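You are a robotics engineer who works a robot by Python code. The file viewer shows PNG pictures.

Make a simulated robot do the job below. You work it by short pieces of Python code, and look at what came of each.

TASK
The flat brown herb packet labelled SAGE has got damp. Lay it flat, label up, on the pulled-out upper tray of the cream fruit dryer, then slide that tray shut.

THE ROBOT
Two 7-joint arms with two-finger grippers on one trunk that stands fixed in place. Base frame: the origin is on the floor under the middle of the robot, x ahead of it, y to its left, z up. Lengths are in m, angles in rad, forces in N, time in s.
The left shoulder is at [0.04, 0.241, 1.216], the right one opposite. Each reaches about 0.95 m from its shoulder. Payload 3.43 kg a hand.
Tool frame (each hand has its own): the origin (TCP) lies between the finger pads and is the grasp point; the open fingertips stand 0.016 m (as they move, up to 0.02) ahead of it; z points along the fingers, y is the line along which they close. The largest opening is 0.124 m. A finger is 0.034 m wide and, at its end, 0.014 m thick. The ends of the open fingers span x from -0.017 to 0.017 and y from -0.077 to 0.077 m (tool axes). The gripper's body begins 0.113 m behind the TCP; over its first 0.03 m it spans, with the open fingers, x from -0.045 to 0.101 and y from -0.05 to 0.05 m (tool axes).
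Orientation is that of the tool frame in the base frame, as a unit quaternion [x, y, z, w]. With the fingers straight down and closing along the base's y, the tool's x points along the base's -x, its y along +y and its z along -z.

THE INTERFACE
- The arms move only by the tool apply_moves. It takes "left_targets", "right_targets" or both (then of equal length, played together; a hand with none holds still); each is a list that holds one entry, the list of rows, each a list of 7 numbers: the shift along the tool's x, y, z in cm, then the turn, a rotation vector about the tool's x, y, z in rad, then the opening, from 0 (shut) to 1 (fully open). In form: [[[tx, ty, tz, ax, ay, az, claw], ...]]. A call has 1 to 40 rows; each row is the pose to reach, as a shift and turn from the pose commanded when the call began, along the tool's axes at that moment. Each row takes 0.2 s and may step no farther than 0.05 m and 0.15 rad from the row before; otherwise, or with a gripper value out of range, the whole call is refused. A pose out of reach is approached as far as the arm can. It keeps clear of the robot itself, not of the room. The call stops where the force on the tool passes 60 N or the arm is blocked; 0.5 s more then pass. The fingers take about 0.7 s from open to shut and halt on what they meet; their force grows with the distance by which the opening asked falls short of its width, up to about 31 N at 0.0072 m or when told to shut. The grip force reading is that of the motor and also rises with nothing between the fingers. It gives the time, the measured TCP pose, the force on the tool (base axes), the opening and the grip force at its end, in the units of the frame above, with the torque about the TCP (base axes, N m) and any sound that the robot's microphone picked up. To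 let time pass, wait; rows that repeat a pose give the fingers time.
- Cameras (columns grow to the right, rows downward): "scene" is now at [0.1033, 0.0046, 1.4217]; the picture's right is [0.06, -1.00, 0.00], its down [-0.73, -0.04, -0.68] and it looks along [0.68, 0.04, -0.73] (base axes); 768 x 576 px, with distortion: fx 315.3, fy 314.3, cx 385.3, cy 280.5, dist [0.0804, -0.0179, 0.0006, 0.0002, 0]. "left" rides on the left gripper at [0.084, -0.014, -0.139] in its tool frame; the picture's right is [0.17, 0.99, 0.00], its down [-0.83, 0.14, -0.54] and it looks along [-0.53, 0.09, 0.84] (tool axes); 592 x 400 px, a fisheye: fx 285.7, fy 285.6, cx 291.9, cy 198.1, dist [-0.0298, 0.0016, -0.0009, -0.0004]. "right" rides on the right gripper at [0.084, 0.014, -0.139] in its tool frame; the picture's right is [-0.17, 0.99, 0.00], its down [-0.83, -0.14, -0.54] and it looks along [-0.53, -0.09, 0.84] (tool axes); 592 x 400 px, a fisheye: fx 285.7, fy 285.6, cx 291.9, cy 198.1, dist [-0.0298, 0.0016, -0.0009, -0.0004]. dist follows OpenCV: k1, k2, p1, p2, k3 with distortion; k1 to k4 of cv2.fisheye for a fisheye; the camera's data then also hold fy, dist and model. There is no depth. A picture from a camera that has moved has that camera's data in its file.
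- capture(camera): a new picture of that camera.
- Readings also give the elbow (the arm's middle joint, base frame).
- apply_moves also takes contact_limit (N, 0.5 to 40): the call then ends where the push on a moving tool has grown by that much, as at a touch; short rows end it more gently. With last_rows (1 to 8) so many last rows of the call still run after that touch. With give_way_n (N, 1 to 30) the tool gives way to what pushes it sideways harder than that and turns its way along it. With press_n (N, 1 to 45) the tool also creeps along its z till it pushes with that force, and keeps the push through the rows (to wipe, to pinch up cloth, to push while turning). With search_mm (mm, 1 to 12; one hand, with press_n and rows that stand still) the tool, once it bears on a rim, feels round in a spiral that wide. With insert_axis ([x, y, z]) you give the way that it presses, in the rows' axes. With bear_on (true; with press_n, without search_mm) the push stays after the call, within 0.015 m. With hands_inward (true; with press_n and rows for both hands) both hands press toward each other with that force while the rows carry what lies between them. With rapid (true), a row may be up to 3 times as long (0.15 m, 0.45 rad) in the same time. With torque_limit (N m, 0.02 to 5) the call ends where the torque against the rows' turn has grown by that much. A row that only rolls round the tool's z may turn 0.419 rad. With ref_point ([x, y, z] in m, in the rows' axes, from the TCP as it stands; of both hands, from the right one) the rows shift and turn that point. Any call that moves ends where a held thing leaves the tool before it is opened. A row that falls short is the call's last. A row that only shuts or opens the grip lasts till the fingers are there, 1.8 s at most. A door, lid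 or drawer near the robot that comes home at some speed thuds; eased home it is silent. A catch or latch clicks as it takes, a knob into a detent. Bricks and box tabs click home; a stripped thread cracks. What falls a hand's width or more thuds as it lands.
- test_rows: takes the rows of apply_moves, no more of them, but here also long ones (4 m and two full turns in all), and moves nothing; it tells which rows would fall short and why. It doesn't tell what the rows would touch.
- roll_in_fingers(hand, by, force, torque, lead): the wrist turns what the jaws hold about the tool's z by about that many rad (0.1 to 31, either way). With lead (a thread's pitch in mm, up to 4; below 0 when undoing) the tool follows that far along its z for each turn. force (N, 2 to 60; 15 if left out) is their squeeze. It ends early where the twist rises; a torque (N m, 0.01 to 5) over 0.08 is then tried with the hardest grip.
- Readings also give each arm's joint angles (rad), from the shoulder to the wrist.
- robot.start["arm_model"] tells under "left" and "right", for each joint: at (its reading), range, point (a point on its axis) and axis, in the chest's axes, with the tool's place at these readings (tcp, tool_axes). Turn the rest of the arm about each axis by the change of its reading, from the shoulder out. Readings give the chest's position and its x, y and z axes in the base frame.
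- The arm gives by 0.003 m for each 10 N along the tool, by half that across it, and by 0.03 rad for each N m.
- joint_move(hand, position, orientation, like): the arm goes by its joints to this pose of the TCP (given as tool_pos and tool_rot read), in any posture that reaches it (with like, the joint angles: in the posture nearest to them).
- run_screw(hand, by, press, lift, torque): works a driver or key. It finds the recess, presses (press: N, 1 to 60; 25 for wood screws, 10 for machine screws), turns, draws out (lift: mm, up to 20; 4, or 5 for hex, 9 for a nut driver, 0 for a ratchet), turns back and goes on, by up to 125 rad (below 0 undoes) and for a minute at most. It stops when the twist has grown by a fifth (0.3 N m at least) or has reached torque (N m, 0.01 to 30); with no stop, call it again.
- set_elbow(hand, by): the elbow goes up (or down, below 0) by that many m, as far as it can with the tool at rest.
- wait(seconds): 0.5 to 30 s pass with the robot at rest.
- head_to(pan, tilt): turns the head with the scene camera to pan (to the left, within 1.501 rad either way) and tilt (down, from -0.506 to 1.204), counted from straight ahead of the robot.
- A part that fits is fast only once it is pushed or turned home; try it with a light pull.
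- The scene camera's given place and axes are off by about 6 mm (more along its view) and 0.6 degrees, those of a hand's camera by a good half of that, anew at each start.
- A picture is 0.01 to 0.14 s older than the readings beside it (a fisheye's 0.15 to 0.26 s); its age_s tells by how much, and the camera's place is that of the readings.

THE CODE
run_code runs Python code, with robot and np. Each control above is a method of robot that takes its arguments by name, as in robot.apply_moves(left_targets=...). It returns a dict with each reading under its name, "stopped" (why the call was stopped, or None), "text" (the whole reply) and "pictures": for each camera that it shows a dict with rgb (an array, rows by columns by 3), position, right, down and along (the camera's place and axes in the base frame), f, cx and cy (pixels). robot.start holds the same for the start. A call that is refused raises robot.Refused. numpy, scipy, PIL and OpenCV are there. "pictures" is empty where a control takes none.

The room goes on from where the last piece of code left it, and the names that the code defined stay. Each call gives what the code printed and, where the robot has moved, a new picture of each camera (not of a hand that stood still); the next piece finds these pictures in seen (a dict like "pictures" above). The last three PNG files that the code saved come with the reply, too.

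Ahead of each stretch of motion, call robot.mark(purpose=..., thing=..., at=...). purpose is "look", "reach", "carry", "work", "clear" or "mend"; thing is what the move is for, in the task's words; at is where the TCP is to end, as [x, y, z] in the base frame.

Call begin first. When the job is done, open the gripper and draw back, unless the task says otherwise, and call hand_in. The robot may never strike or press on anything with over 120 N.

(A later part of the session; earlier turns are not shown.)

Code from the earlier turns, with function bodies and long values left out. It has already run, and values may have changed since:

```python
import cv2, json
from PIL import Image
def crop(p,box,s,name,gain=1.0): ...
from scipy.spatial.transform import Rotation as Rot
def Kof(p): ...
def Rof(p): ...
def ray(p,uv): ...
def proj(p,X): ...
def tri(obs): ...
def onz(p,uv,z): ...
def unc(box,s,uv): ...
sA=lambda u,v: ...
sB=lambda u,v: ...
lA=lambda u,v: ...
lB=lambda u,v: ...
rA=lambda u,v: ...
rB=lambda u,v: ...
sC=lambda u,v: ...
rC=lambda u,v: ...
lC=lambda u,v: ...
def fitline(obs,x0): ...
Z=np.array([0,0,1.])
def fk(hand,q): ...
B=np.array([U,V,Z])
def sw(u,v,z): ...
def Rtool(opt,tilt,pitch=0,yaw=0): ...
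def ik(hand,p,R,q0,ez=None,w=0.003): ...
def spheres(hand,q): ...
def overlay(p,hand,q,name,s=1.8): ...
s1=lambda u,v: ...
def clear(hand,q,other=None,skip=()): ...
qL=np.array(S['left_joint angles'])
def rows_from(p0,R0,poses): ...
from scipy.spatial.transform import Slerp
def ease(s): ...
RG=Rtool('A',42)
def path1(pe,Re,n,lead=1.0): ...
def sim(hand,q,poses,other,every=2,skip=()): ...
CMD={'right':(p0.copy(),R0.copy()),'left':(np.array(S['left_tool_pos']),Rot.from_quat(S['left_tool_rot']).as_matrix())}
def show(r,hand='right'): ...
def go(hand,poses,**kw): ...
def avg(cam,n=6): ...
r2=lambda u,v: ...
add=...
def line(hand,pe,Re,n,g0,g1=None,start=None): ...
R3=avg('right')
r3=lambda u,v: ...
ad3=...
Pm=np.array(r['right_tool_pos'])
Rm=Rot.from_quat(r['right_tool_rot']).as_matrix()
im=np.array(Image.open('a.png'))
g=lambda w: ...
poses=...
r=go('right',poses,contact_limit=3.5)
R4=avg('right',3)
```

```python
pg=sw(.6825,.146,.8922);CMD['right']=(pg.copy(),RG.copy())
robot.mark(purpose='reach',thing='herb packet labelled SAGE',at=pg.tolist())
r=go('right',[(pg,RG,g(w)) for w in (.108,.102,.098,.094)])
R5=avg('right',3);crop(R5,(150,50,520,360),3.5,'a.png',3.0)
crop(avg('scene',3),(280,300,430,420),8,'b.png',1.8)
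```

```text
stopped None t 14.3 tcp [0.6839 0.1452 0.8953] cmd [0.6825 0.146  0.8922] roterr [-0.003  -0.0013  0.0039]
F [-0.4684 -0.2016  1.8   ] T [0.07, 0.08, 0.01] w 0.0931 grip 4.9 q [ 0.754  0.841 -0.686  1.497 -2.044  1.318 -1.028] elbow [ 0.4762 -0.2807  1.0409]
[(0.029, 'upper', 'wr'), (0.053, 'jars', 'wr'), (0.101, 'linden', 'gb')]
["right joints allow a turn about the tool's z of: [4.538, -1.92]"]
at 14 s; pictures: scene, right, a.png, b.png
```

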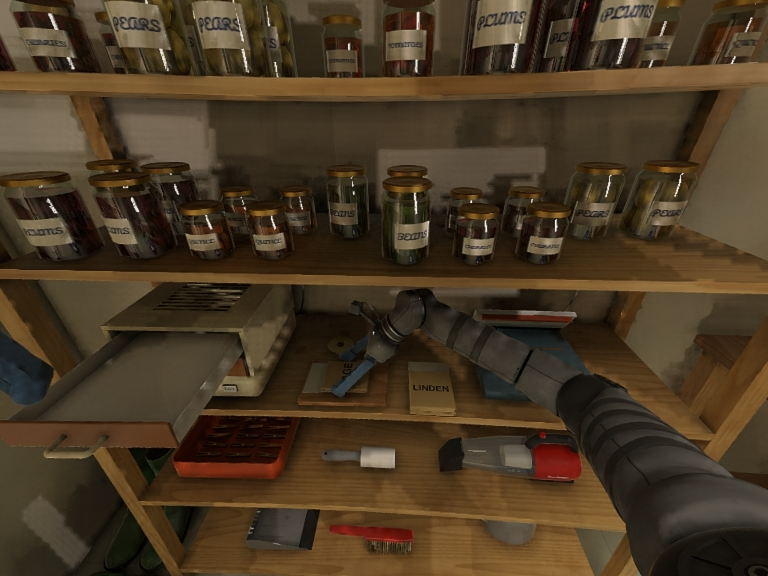

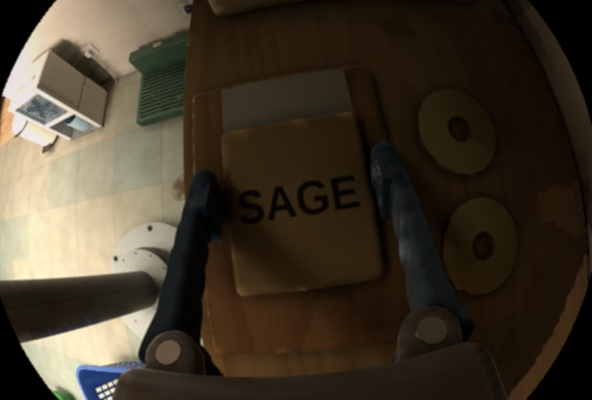

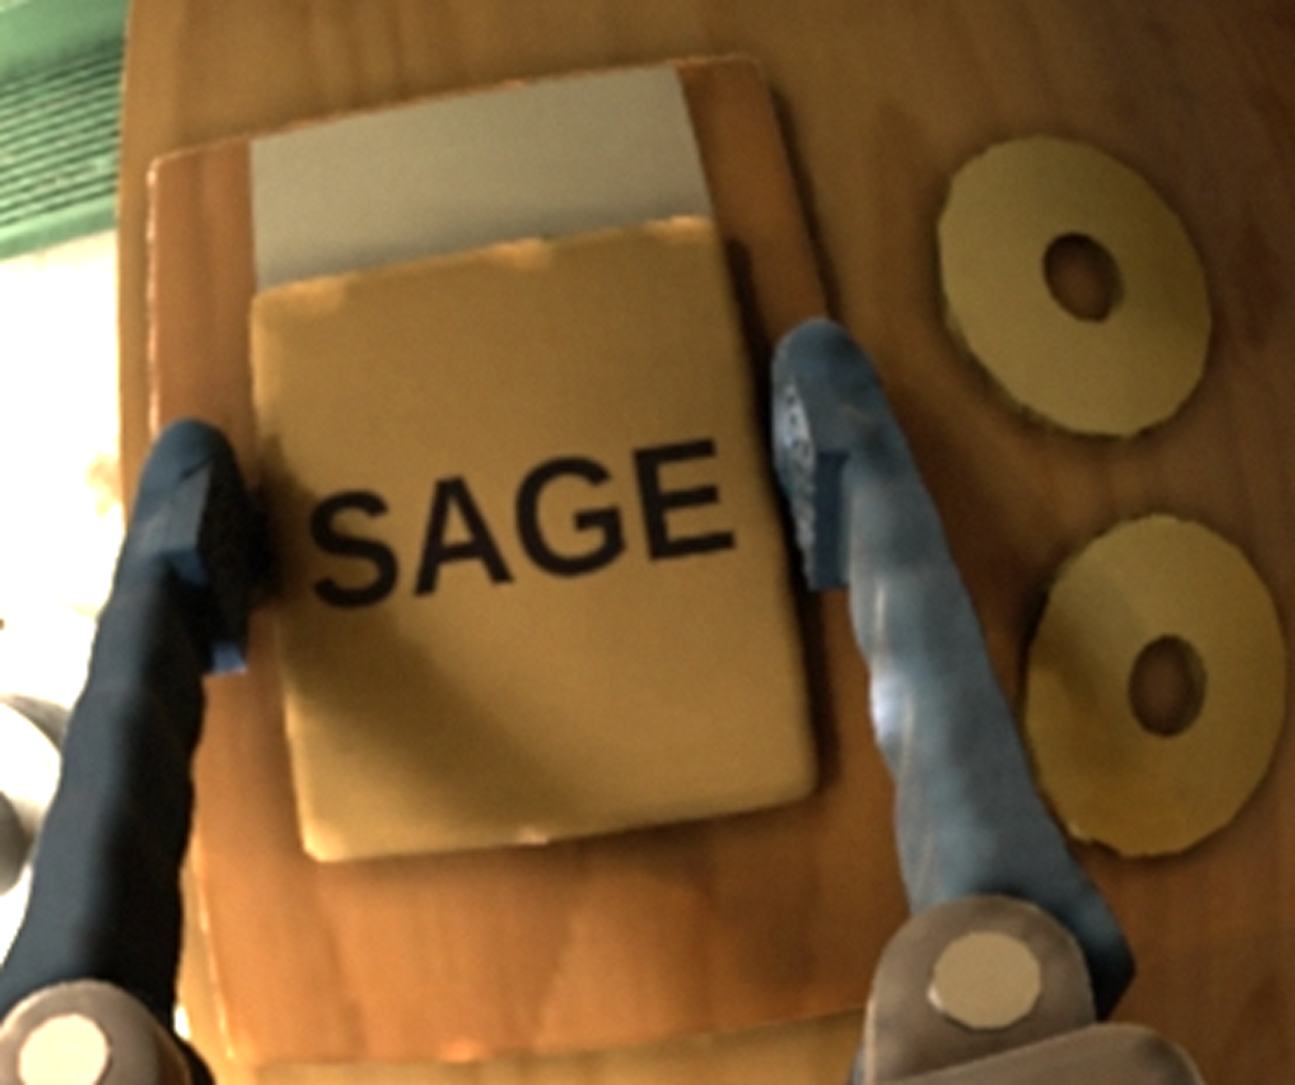

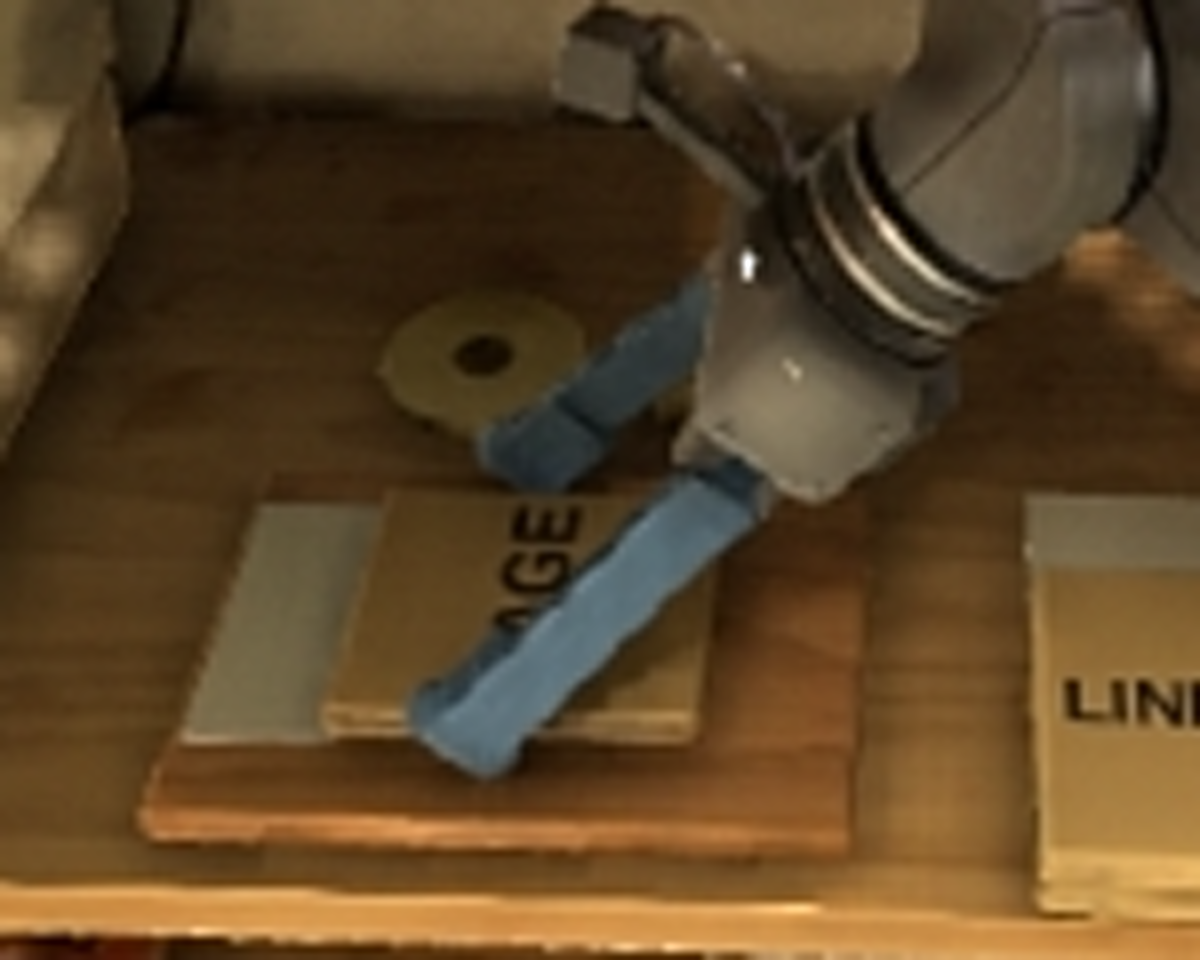

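```python
pg=sw(.6825,.146,.8942);CMD['right']=(pg.copy(),RG.copy())
GW=g(.091)
pl=sw(.672,.146,.914)
robot.mark(purpose='carry',thing='herb packet labelled SAGE',at=pl.tolist())
r=go('right',[(pg,RG,GW),(sw(.6825,.146,.898),RG,GW),(sw(.682,.146,.904),RG,GW),(sw(.679,.146,.910),RG,GW),(pl,RG,GW)])
R6=avg('right',3);crop(R6,(150,50,520,360),3.5,'a.png',3.0)
crop(avg('scene',3),(280,300,430,420),8,'b.png',1.8)
```

```text
stopped stopped in row 5 (right hand): the held thing left the tool; the commanded pose is now the measured one t 15.9 tcp [0.6729 0.1442 0.9129] cmd [0.6729 0.1442 0.9129] roterr [0. 0. 0.]
F [-0.2214 -0.0313  0.1   ] T [-0.03, 0.01, -0.02] w 0.0919 grip 0.1 q [ 0.761  0.866 -0.684  1.562 -2.054  1.337 -0.976] elbow [ 0.474  -0.2847  1.0506]
[(0.011, 'upper', 'wr'), (0.035, 'jars', 'wr'), (0.117, 'linden', 'gb')]
["right joints allow a turn about the tool's z of: [4.363, -2.094]", 'stopped in row 5 (right hand): the held thing left the tool; the commanded pose is now the measured one']
at 16 s; pictures: scene, right, a.png, b.png
```

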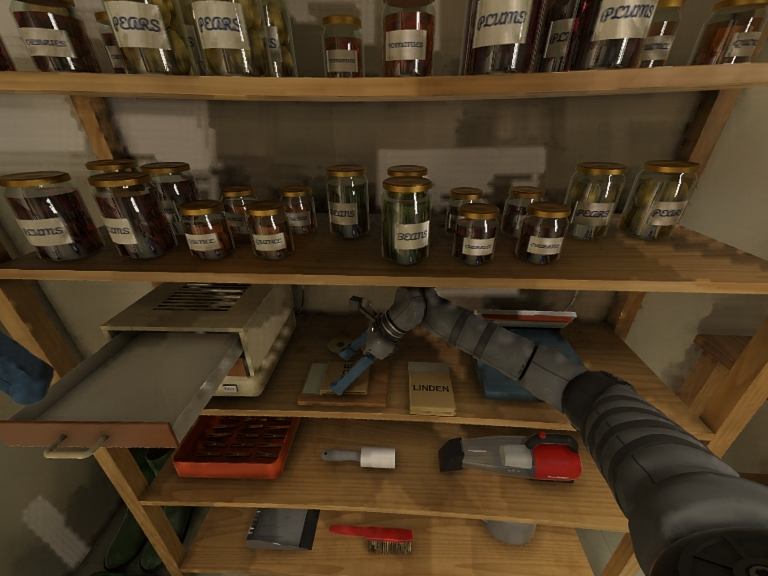

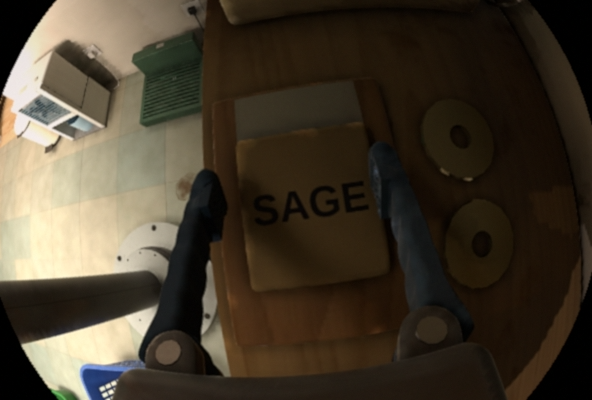

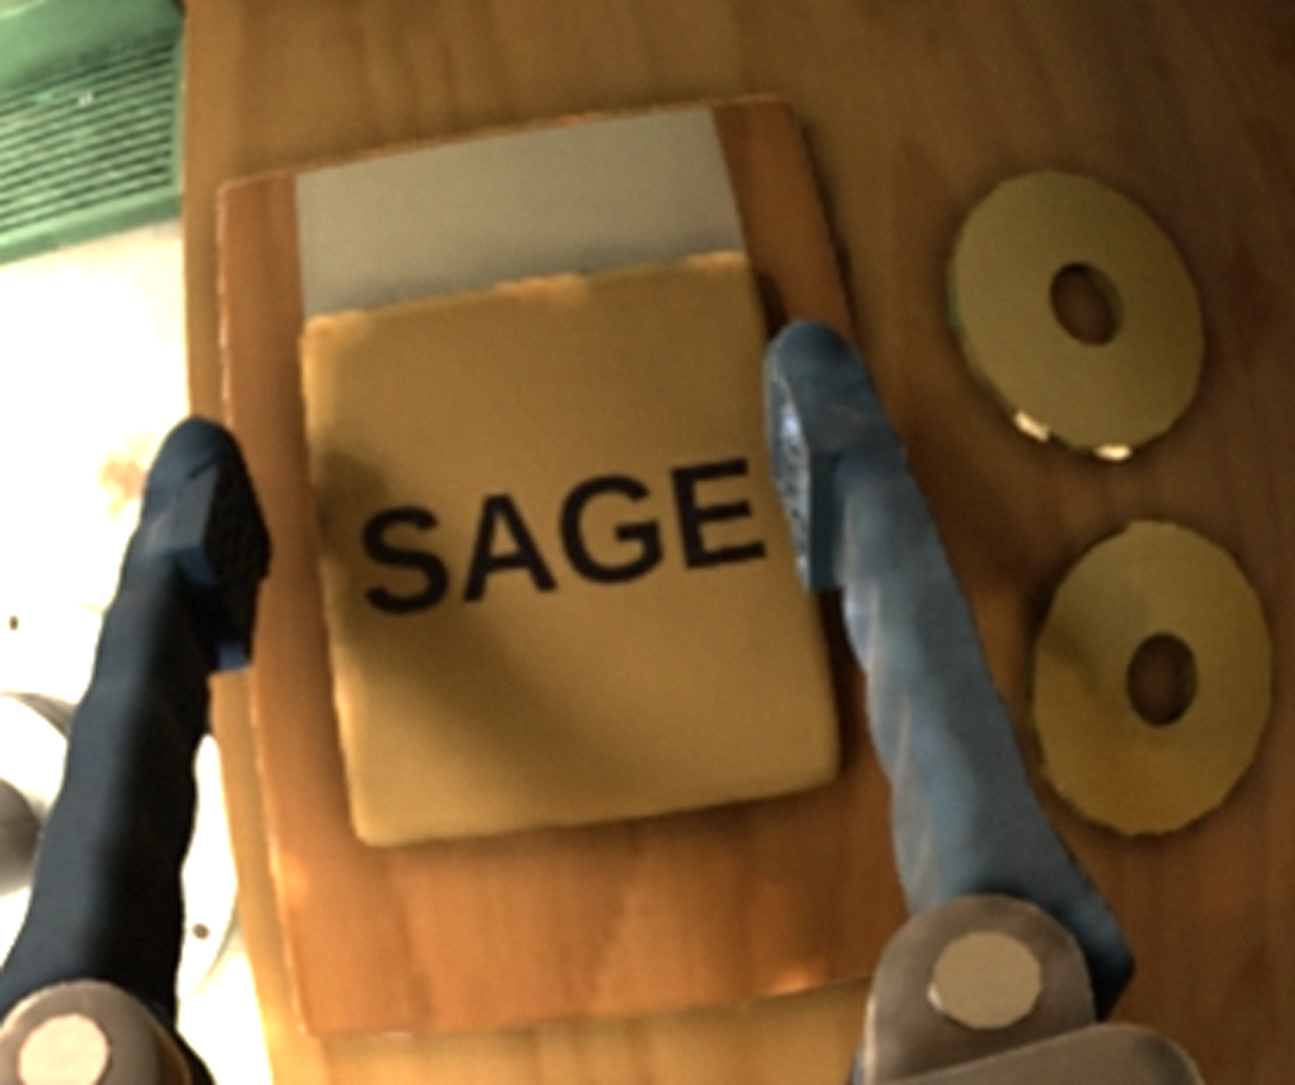

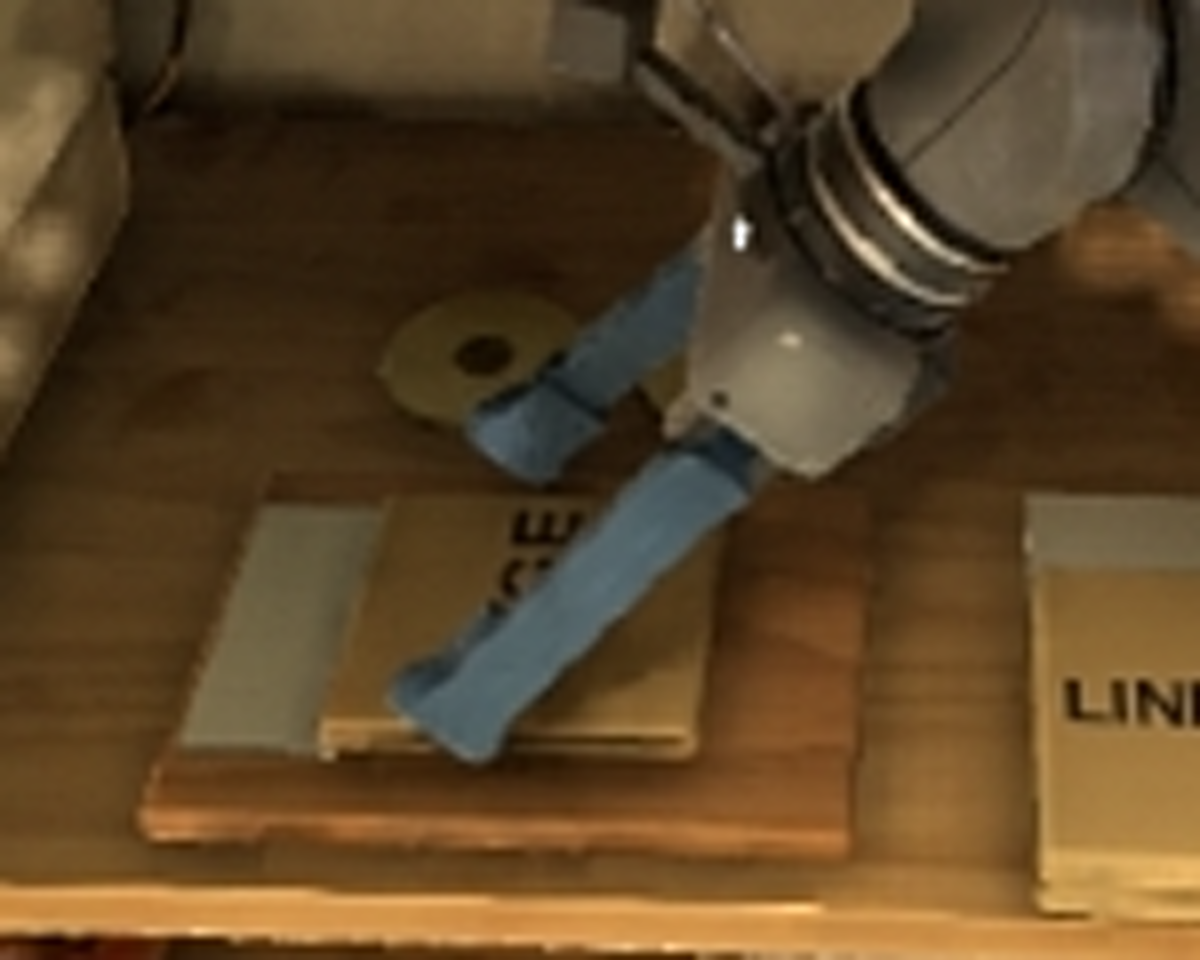

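```python
def bp(p,uvs,z=.879): return np.array([B@onz(p,unc((150,50),3.5,uv),z) for uv in uvs])
print(bp(R4,[(215,298),(715,217),(265,865),(817,800)]))
print(bp(R5,[(250,294),(713,214),(305,862),(817,793)]))
print(bp(R6,[(299,320),(747,252),(358,848),(840,778)]))
c=robot.capture(camera='right');print(c['text'])
RG=Rtool('A',60)
qq=sim('right',r['right_joint angles'],line('right',sw(.683,.14,.893),RG,6,1),qL,2)
```

```text
[[0.6317 0.1964 0.879 ]
 [0.7309 0.1962 0.879 ]
 [0.6323 0.0865 0.879 ]
 [0.7319 0.0872 0.879 ]]
[[0.6392 0.1949 0.879 ]
 [0.7306 0.1964 0.879 ]
 [0.64   0.0858 0.879 ]
 [0.7321 0.0877 0.879 ]]
[[0.6325 0.1952 0.879 ]
 [0.7285 0.1954 0.879 ]
 [0.6339 0.0847 0.879 ]
 [0.7297 0.0867 0.879 ]]
taken
1 [0.676 0.143 0.907] [ 0.68  0.86 -0.61  1.55 -1.97  1.25 -1.04] 0.0 el [ 0.47 -0.29  1.04] wr [ 0.68 -0.04  1.07] [(0.033, 'upper', 'wr'), (0.057, 'jars', 'wr')]
3 [0.68  0.141 0.899] [ 0.57  0.84 -0.51  1.51 -1.84  1.16 -1.16] 0.0 el [ 0.45 -0.3   1.01] wr [ 0.68 -0.06  1.04] [(0.064, 'upper', 'wr6'), (0.075, 'linden', 'gb')]
5 [0.683 0.14  0.893] [ 0.51  0.81 -0.44  1.47 -1.74  1.11 -1.27] 0.0 el [ 0.44 -0.3   1.  ] wr [ 0.68 -0.07  1.02] [(0.056, 'linden', 'gb'), (0.078, 'shelf', 'gb')]
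at 16 s; pictures: none, as the robot has not moved
```

```python
robot.mark(purpose='mend',thing='herb packet labelled SAGE',at=sw(.680,.144,.892).tolist())
ps,Rs=CMD['right'];sl=Slerp([0,1],Rot.from_matrix([Rs,RG]))
poses=[(sw(u,.144,z),sl(s).as_matrix(),g(.112)) for u,z,s in ((.675,.9125,.25),(.678,.911,.55),(.680,.908,.85),(.680,.904,1))]
poses+=[(sw(.680,.144,z),RG,g(.112)) for z in (.900,.897,.895,.8935,.8925,.8915,.8905,.8895,.8885,.8875,.8865)]
r=go('right',poses,contact_limit=4)
R7=avg('right',3);crop(R7,(150,50,520,360),3.5,'a.png',3.0)
crop(avg('scene',3),(280,300,430,420),8,'b.png',1.8)
```

```text
stopped stopped in row 13 (right hand): the force on the tool changed by as much as was asked; the commanded pose now lies on the row's line, as far along as the tool got t 19.1 tcp [0.6807 0.1437 0.8937] cmd [0.6807 0.1437 0.8937] roterr [0. 0. 0.]
F [-0.125   0.8856  0.6   ] T [-0.01, 0.05, 0.01] w 0.112 grip 0.0 q [ 0.511  0.813 -0.463  1.48  -1.733  1.093 -1.257] elbow [ 0.4404 -0.2997  1.0031]
[(0.056, 'linden', 'gb'), (0.077, 'shelf', 'gb'), (0.08, 'scale', 'fa')]
["right joints allow a turn about the tool's z of: [4.712, -1.745]", "stopped in row 13 (right hand): the force on the tool changed by as much as was asked; the commanded pose now lies on the row's line, as far along as the tool got"]
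at 19 s; pictures: scene, right, a.png, b.png
```

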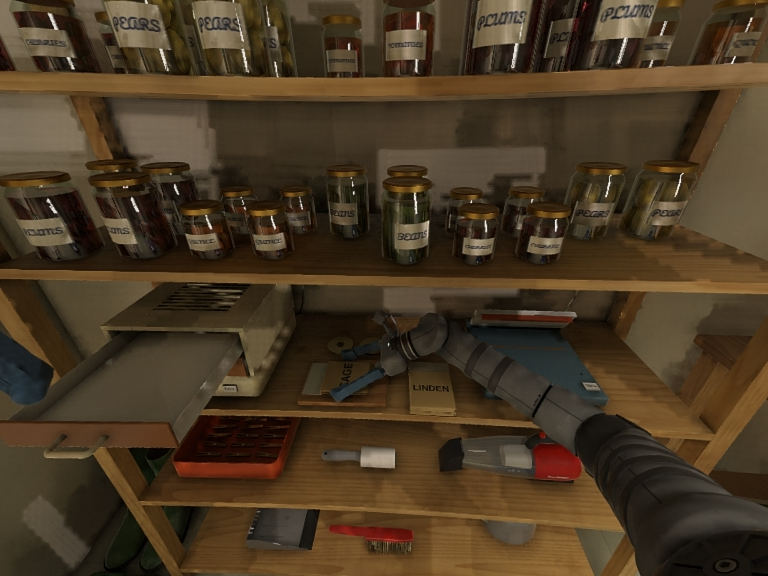

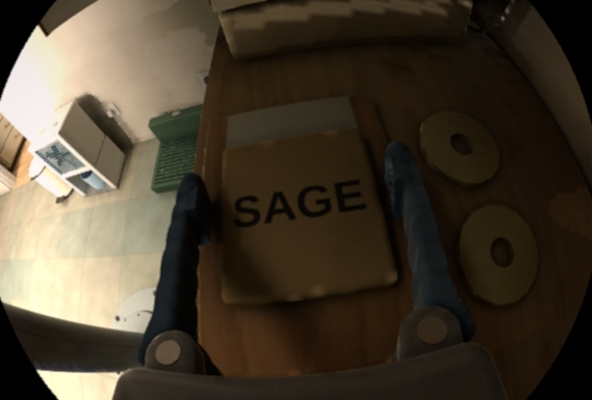

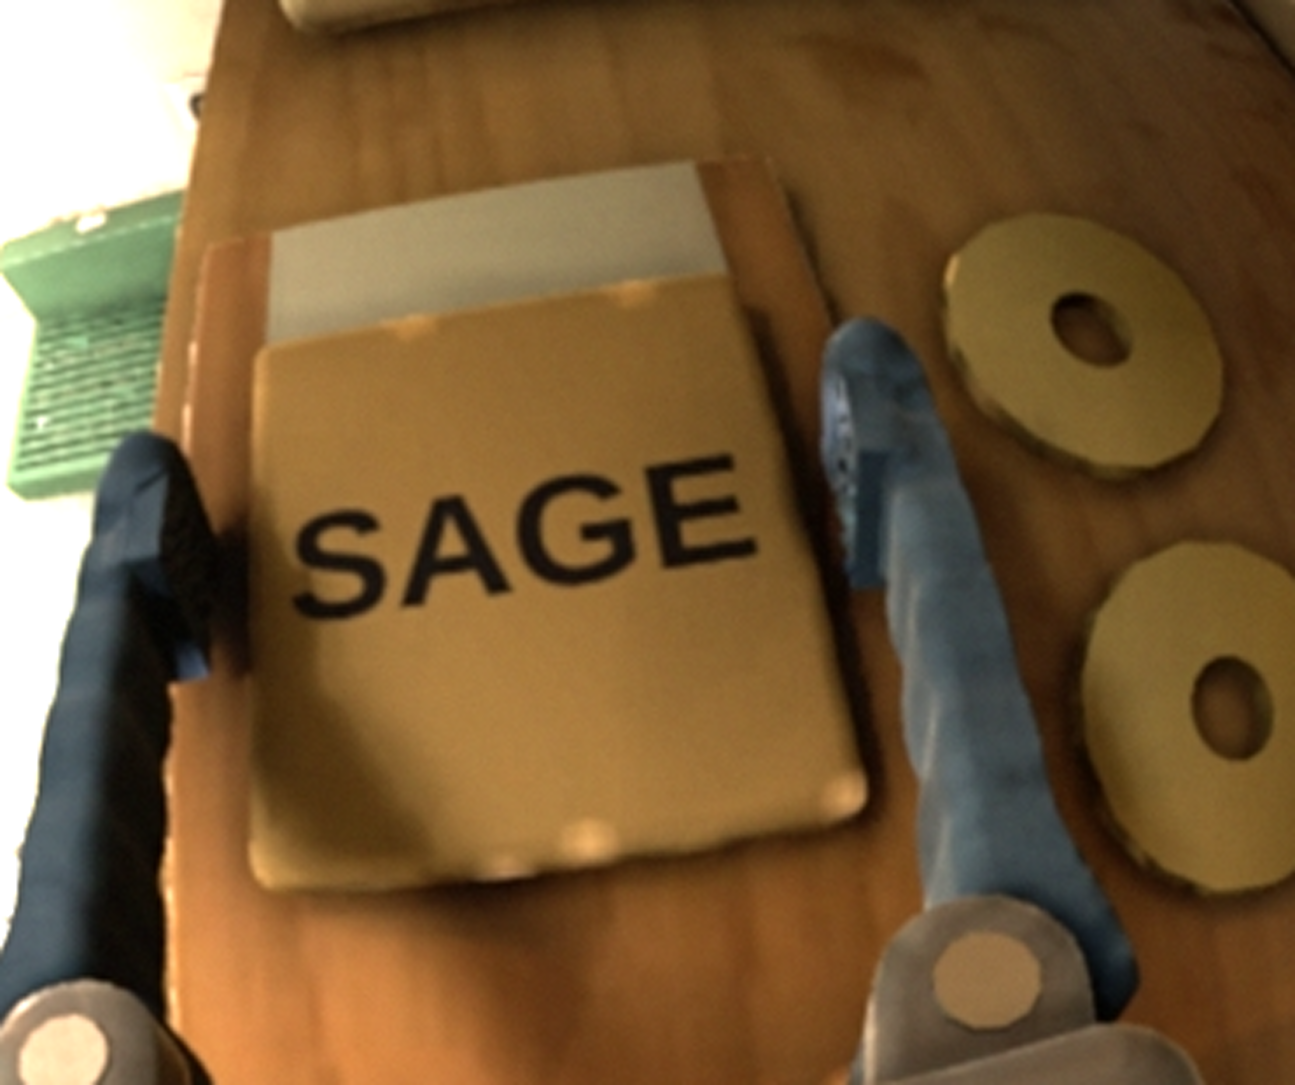

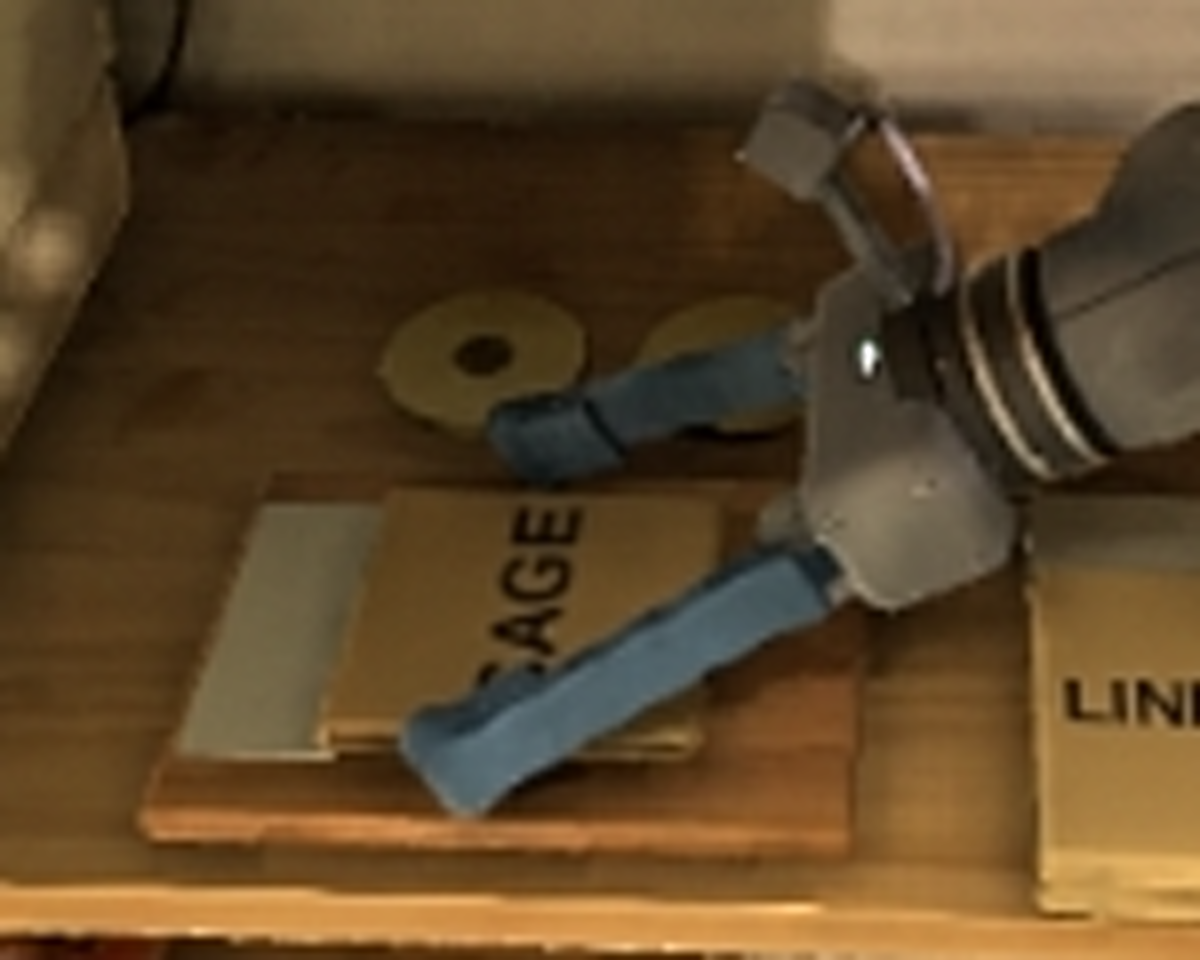

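```python
CMD['right']=(sw(.680,.144,.893),RG.copy());pg=sw(.681,.144,.8912)
robot.mark(purpose='mend',thing='herb packet labelled SAGE',at=pg.tolist())
GW=g(.080)
r=go('right',[(pg,RG,g(w)) for w in (.105,.098,.092,.086,.080)])
r=robot.wait(seconds=0.6);show(r)
R8=avg('right',3);crop(R8,(150,50,520,360),3.5,'a.png',3.0)
crop(avg('scene',3),(280,300,430,420),8,'b.png',1.8)
```

```text
stopped stopped in row 5 (right hand): the held thing left the tool; the commanded pose is now the measured one t 23.9 tcp [0.6823 0.1454 0.8938] cmd [0.6823 0.1454 0.8938] roterr [0. 0. 0.]
F [-0.4116 -0.2839  1.    ] T [0.06, 0.01, -0.01] w 0.0823 grip 5.7 q [ 0.515  0.812 -0.463  1.473 -1.724  1.096 -1.267] elbow [ 0.4448 -0.2986  1.0031]
[(0.057, 'linden', 'gb'), (0.078, 'shelf', 'gb'), (0.08, 'scale', 'fa')]
["right joints allow a turn about the tool's z of: [4.363, -1.745]", 'stopped in row 5 (right hand): the held thing left the tool; the commanded pose is now the measured one']
stopped None t 24.5 tcp [0.6823 0.1454 0.8938] cmd [0.6823 0.1454 0.8938] roterr [0. 0. 0.]
F [ 0.1193 -0.5251  0.9   ] T [0.03, 0.01, -0.03] w 0.0823 grip 5.5 q [ 0.515  0.812 -0.463  1.473 -1.724  1.096 -1.267] elbow [ 0.4448 -0.2986  1.0031]
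[(0.057, 'linden', 'gb'), (0.078, 'shelf', 'gb'), (0.08, 'scale', 'fa')]
[]
at 24 s; pictures: scene, right, a.png, b.png
```

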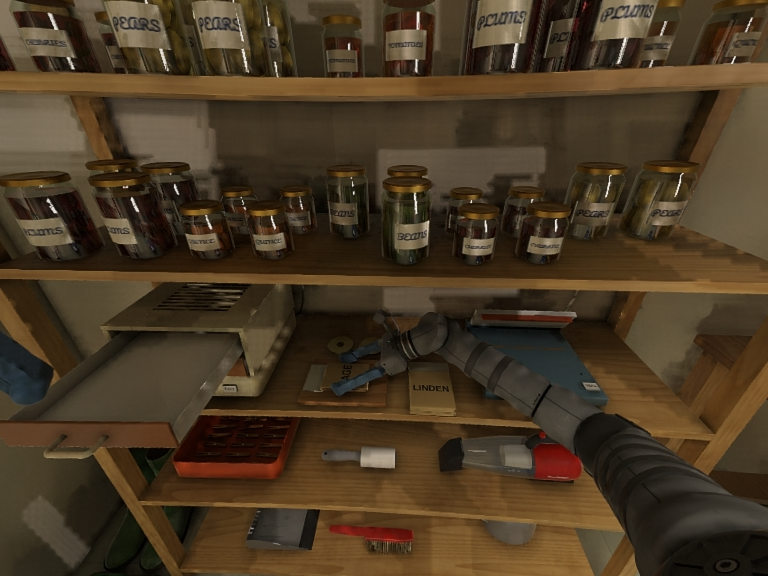

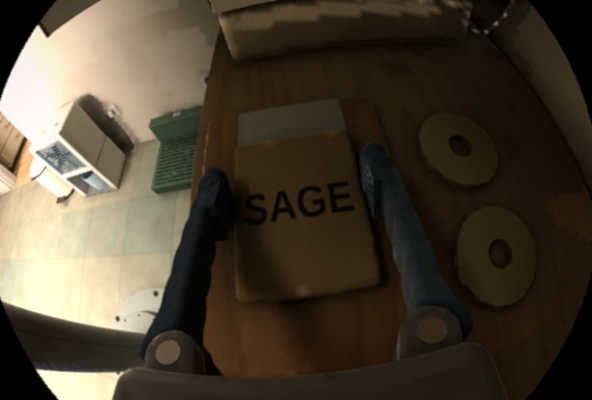

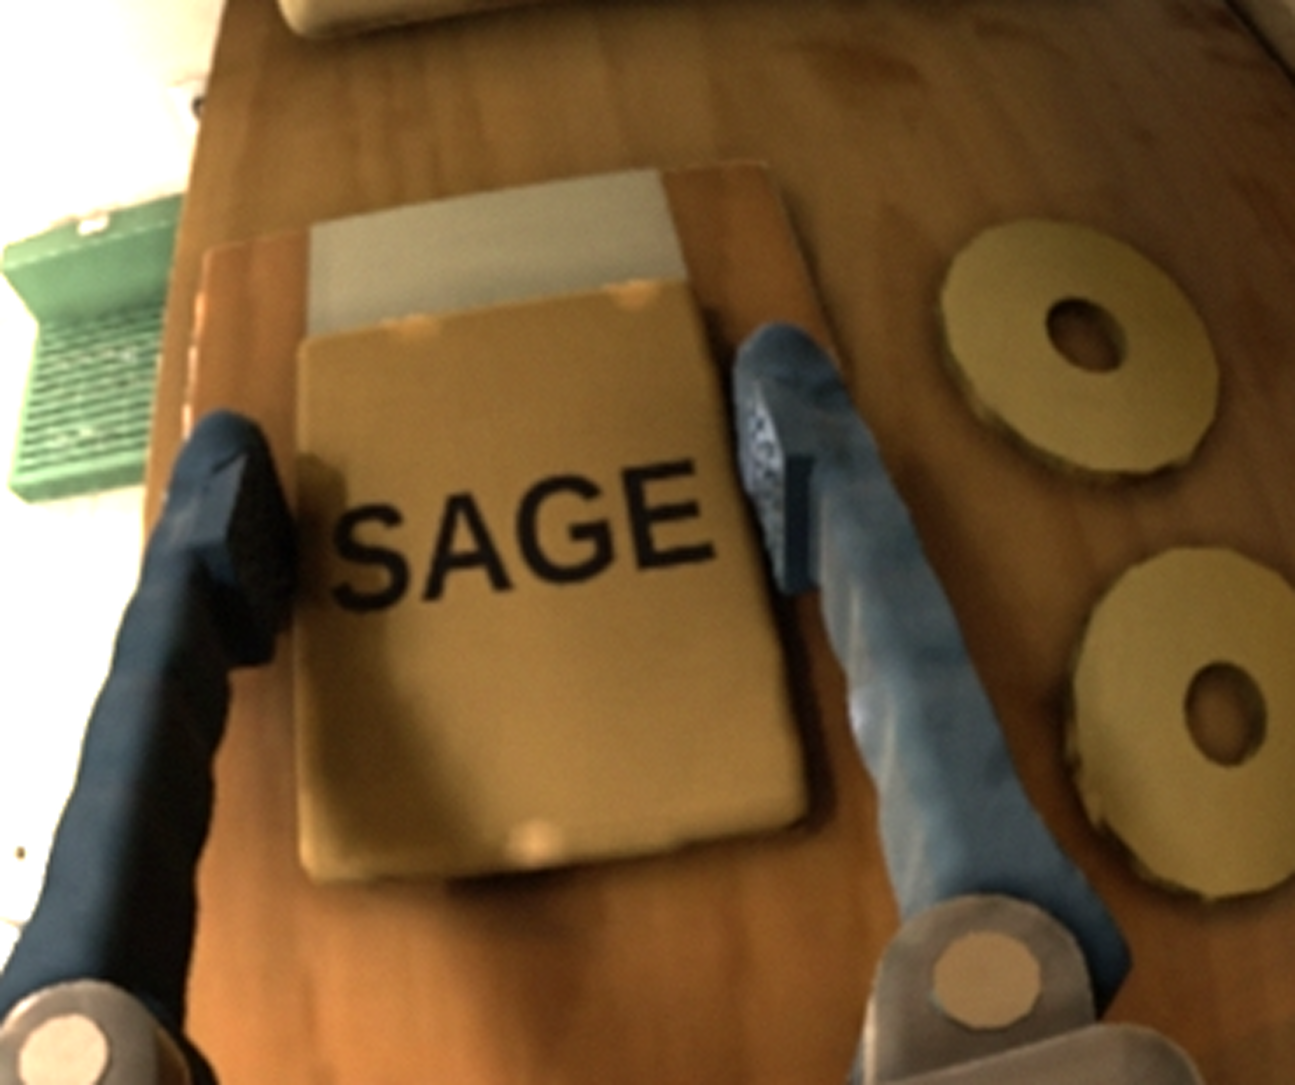

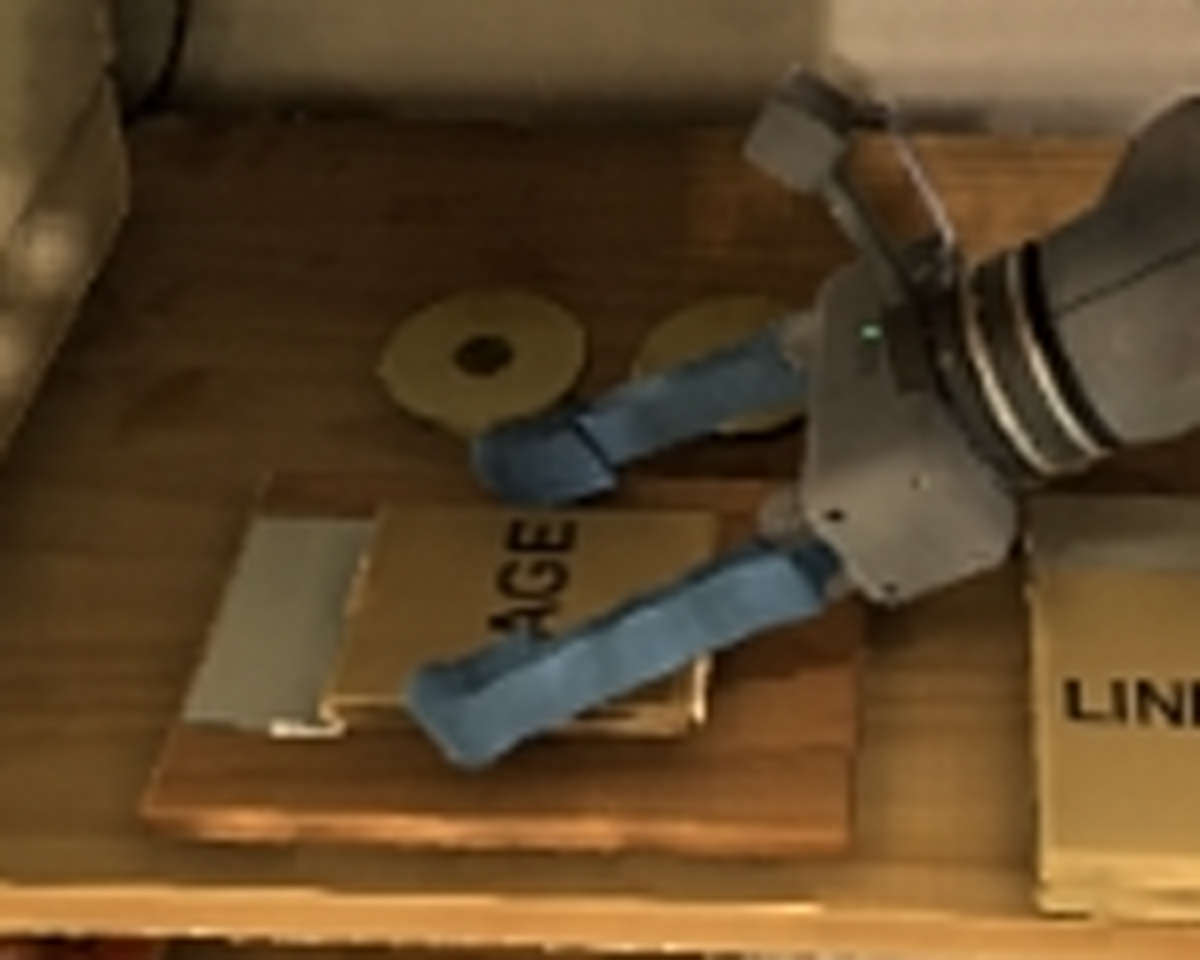

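```python
ps,Rs=CMD['right']
robot.mark(purpose='carry',thing='herb packet labelled SAGE',at=(ps+Z*.022).tolist())
r=go('right',[(ps+Z*dz,Rs,GW) for dz in (.002,.005,.009,.014,.019,.022)])
R9=avg('right',3);crop(R9,(150,50,520,360),3.5,'a.png',3.0)
crop(avg('scene',3),(280,300,430,420),8,'b.png',1.8)
```

```text
stopped None t 26.0 tcp [0.6815 0.1445 0.9164] cmd [0.6823 0.1454 0.9158] roterr [0. 0. 0.]
F [-0.1193  0.5251 -0.7   ] T [0.01, 0.0, -0.01] w 0.0823 grip 5.6 q [ 0.539  0.836 -0.464  1.51  -1.735  1.11  -1.218] elbow [ 0.4456 -0.3049  1.0084]
[(0.064, 'upper', 'wr6'), (0.079, 'linden', 'gb'), (0.088, 'jars', 'wr6')]
["right joints allow a turn about the tool's z of: [4.712, -1.745]"]
at 26 s; pictures: scene, right, a.png, b.png
```

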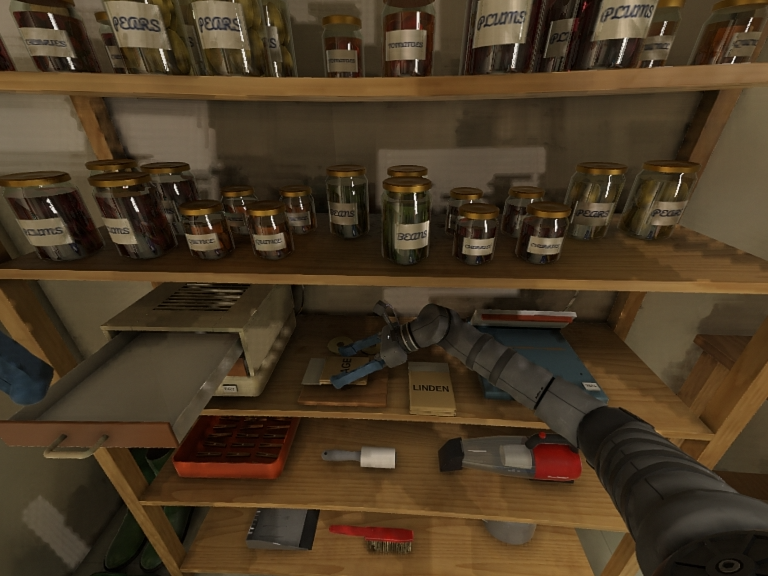

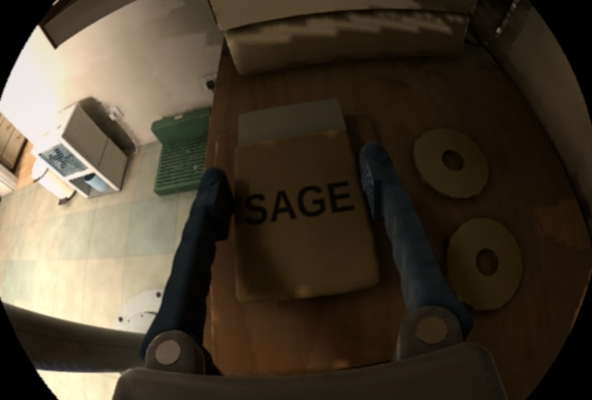

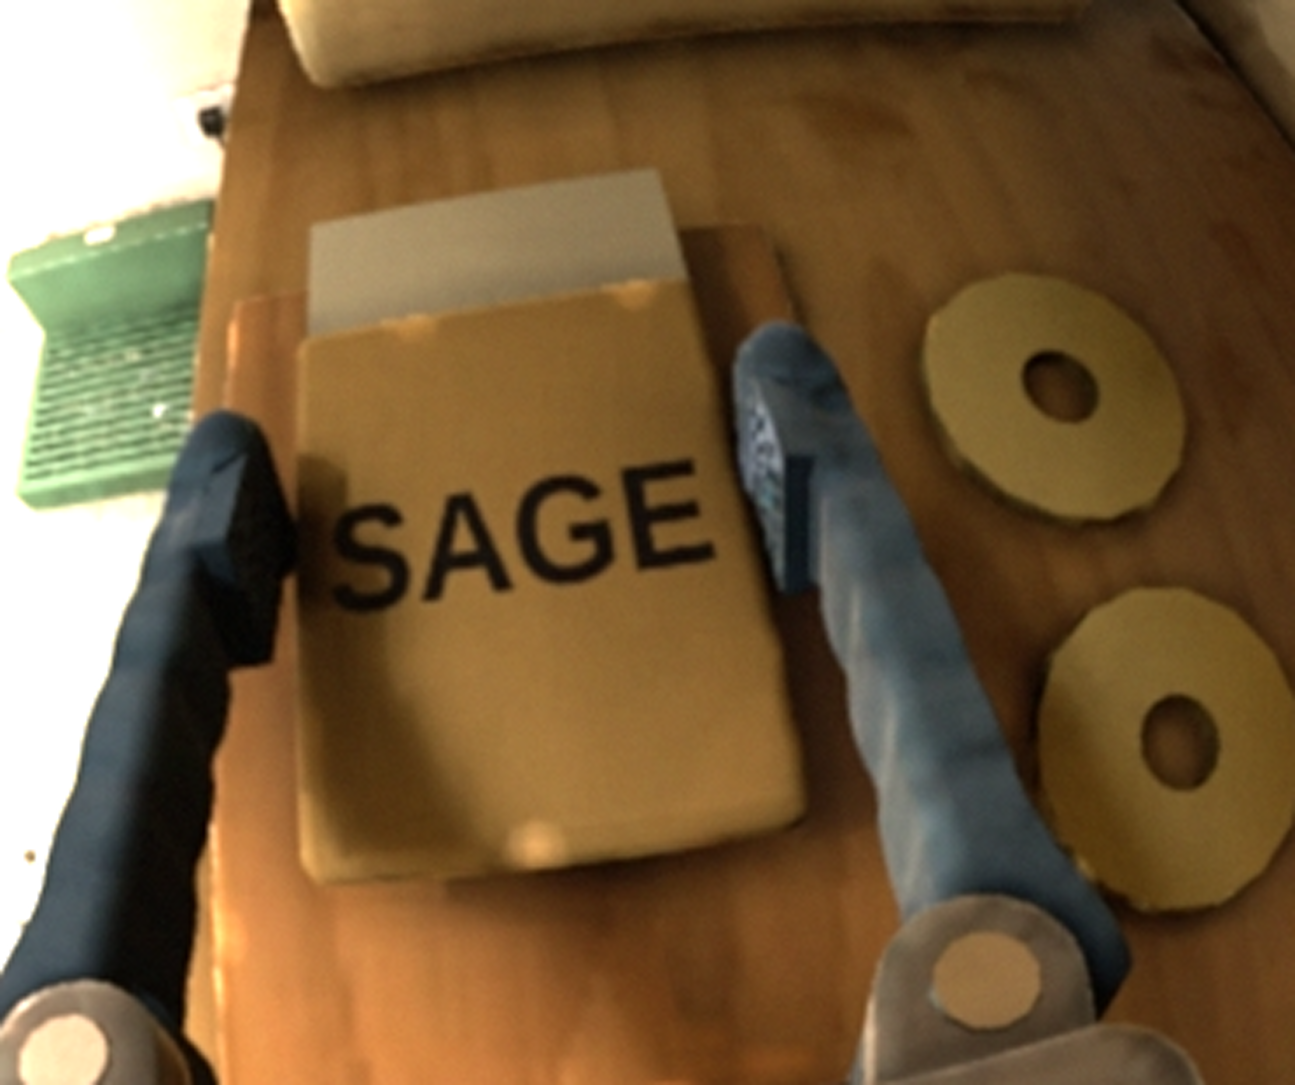

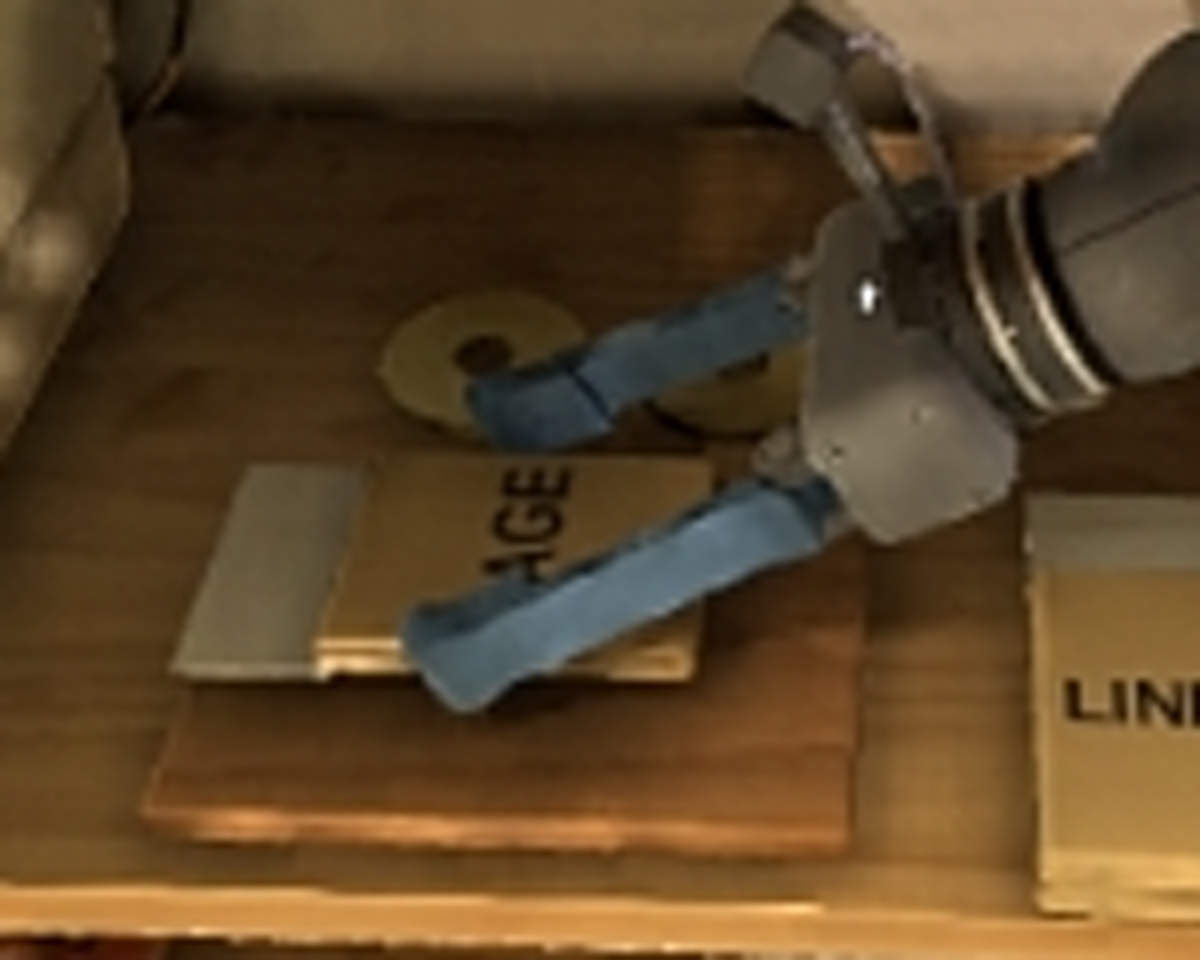

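```python
from scipy.interpolate import CubicSpline, PchipInterpolator
def spline(wps,n):
    wps=np.array(wps,float);d=np.r_[0,np.cumsum(np.linalg.norm(np.diff(wps[:,:3],axis=0),axis=1))];cs=CubicSpline(d/d[-1],wps,bc_type='natural')
    s=np.arange(1,n+1)/n;return cs(0.2*s+0.8*(3*s*s-2*s**3))
ps,Rs=CMD['right'];s0=B@ps
wp=spline([[*s0,0],[.6,.15,.955,-2],[.53,.175,1.03,-8],[.515,.245,1.092,-12],[.52,.36,1.105,-13],[.522,.47,1.08,-13]],26)
PC=[(sw(*w[:3]),Rot.from_rotvec(Z*np.radians(w[3])).as_matrix()@Rs,GW) for w in wp]
qq=sim('right',r['right_joint angles'],PC,qL,2)
sim('right',qq,[(sw(.522,.48,1.02),PC[-1][1],GW)],qL,1)
print(robot.test_rows(right_targets=[rows_from(*CMD['right'],PC)])['text'])
```

```text
1 [0.668 0.146 0.921] [ 0.51  0.85 -0.46  1.57 -1.75  1.09 -1.16] 0.0 el [ 0.44 -0.31  1.01] wr [ 0.67 -0.07  1.04] [(0.06, 'upper', 'wr6'), (0.084, 'jars', 'wr6')]
3 [0.643 0.147 0.932] [ 0.47  0.88 -0.44  1.69 -1.79  1.05 -1.05] 0.0 el [ 0.44 -0.33  1.01] wr [ 0.64 -0.07  1.05] [(0.051, 'upper', 'wr6'), (0.076, 'jars', 'wr6')]
5 [0.609 0.149 0.949] [ 0.41  0.92 -0.42  1.85 -1.87  1.01 -0.87] 0.0 el [ 0.43 -0.34  1.01] wr [ 0.6  -0.06  1.07] [(0.035, 'upper', 'wr'), (0.066, 'jars', 'wr')]
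7 [0.572 0.154 0.977] [ 0.38  0.94 -0.39  2.03 -2.02  1.   -0.63] 0.0 el [ 0.42 -0.35  1.02] wr [ 0.56 -0.06  1.1 ] [(0.021, 'upper', 'wr'), (0.066, 'jars', 'wr')]
9 [0.539 0.167 1.015] [ 0.41  0.93 -0.39  2.19 -2.23  1.08 -0.37] 0.0 el [ 0.43 -0.35  1.02] wr [ 0.51 -0.04  1.14] [(0.023, 'upper', 'wr6b'), (0.072, 'jars', 'wr6b')]
11 [0.52  0.196 1.057] [ 0.57  0.85 -0.46  2.26 -2.43  1.25 -0.19] 0.0 el [ 0.45 -0.31  1.02] wr [ 0.48 -0.01  1.18] [(0.04, 'upper', 'gb'), (0.088, 'jars', 'gb')]
13 [0.515 0.242 1.09 ] [ 0.76  0.73 -0.58  2.22 -2.58  1.39 -0.1 ] 0.0 el [ 0.48 -0.25  1.03] wr [0.47 0.03 1.21] [(0.039, 'upper', 'gb'), (0.084, 'jars', 'gb')]
15 [0.516 0.295 1.106] [ 0.89  0.6  -0.67  2.11 -2.68  1.45 -0.07] 0.0 el [ 0.49 -0.19  1.04] wr [0.47 0.09 1.23] [(0.039, 'upper', 'gb'), (0.082, 'jars', 'gb')]
17 [0.519 0.347 1.106] [ 0.95  0.48 -0.74  1.98 -2.74  1.43 -0.07] 0.0 el [ 0.49 -0.14  1.04] wr [0.47 0.14 1.23] [(0.037, 'upper', 'gb'), (0.079, 'jars', 'gb')]
19 [0.521 0.392 1.1  ] [ 0.99  0.37 -0.78  1.84 -2.77  1.4  -0.08] 0.0 el [ 0.48 -0.1   1.04] wr [0.47 0.18 1.22] [(0.035, 'upper', 'gb'), (0.079, 'jars', 'gb')]
21 [0.522 0.429 1.091] [ 1.01  0.29 -0.81  1.73 -2.8   1.35 -0.09] 0.0 el [ 0.47 -0.07  1.04] wr [0.47 0.22 1.21] [(0.034, 'upper', 'gb'), (0.08, 'jars', 'gb')]
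23 [0.522 0.456 1.084] [ 1.02  0.23 -0.82  1.64 -2.81  1.31 -0.1 ] 0.0 el [ 0.47 -0.04  1.04] wr [0.47 0.25 1.21] [(0.035, 'upper', 'gb'), (0.075, 'tray', 'gb')]
25 [0.522 0.47  1.08 ] [ 1.03  0.19 -0.83  1.59 -2.81  1.29 -0.1 ] 0.0 el [ 0.46 -0.03  1.05] wr [0.47 0.26 1.2 ] [(0.036, 'upper', 'gb'), (0.071, 'tray', 'gb')]
0 [0.522 0.48  1.02 ] [ 0.93  0.17 -0.84  1.53 -2.83  1.16 -0.11] 0.0 el [ 0.44 -0.03  1.01] wr [0.47 0.27 1.14] [(0.011, 'tray', 'gb'), (0.057, 'dryer', 'gb')]
every row is in reach
at 26 s; pictures: scene
```

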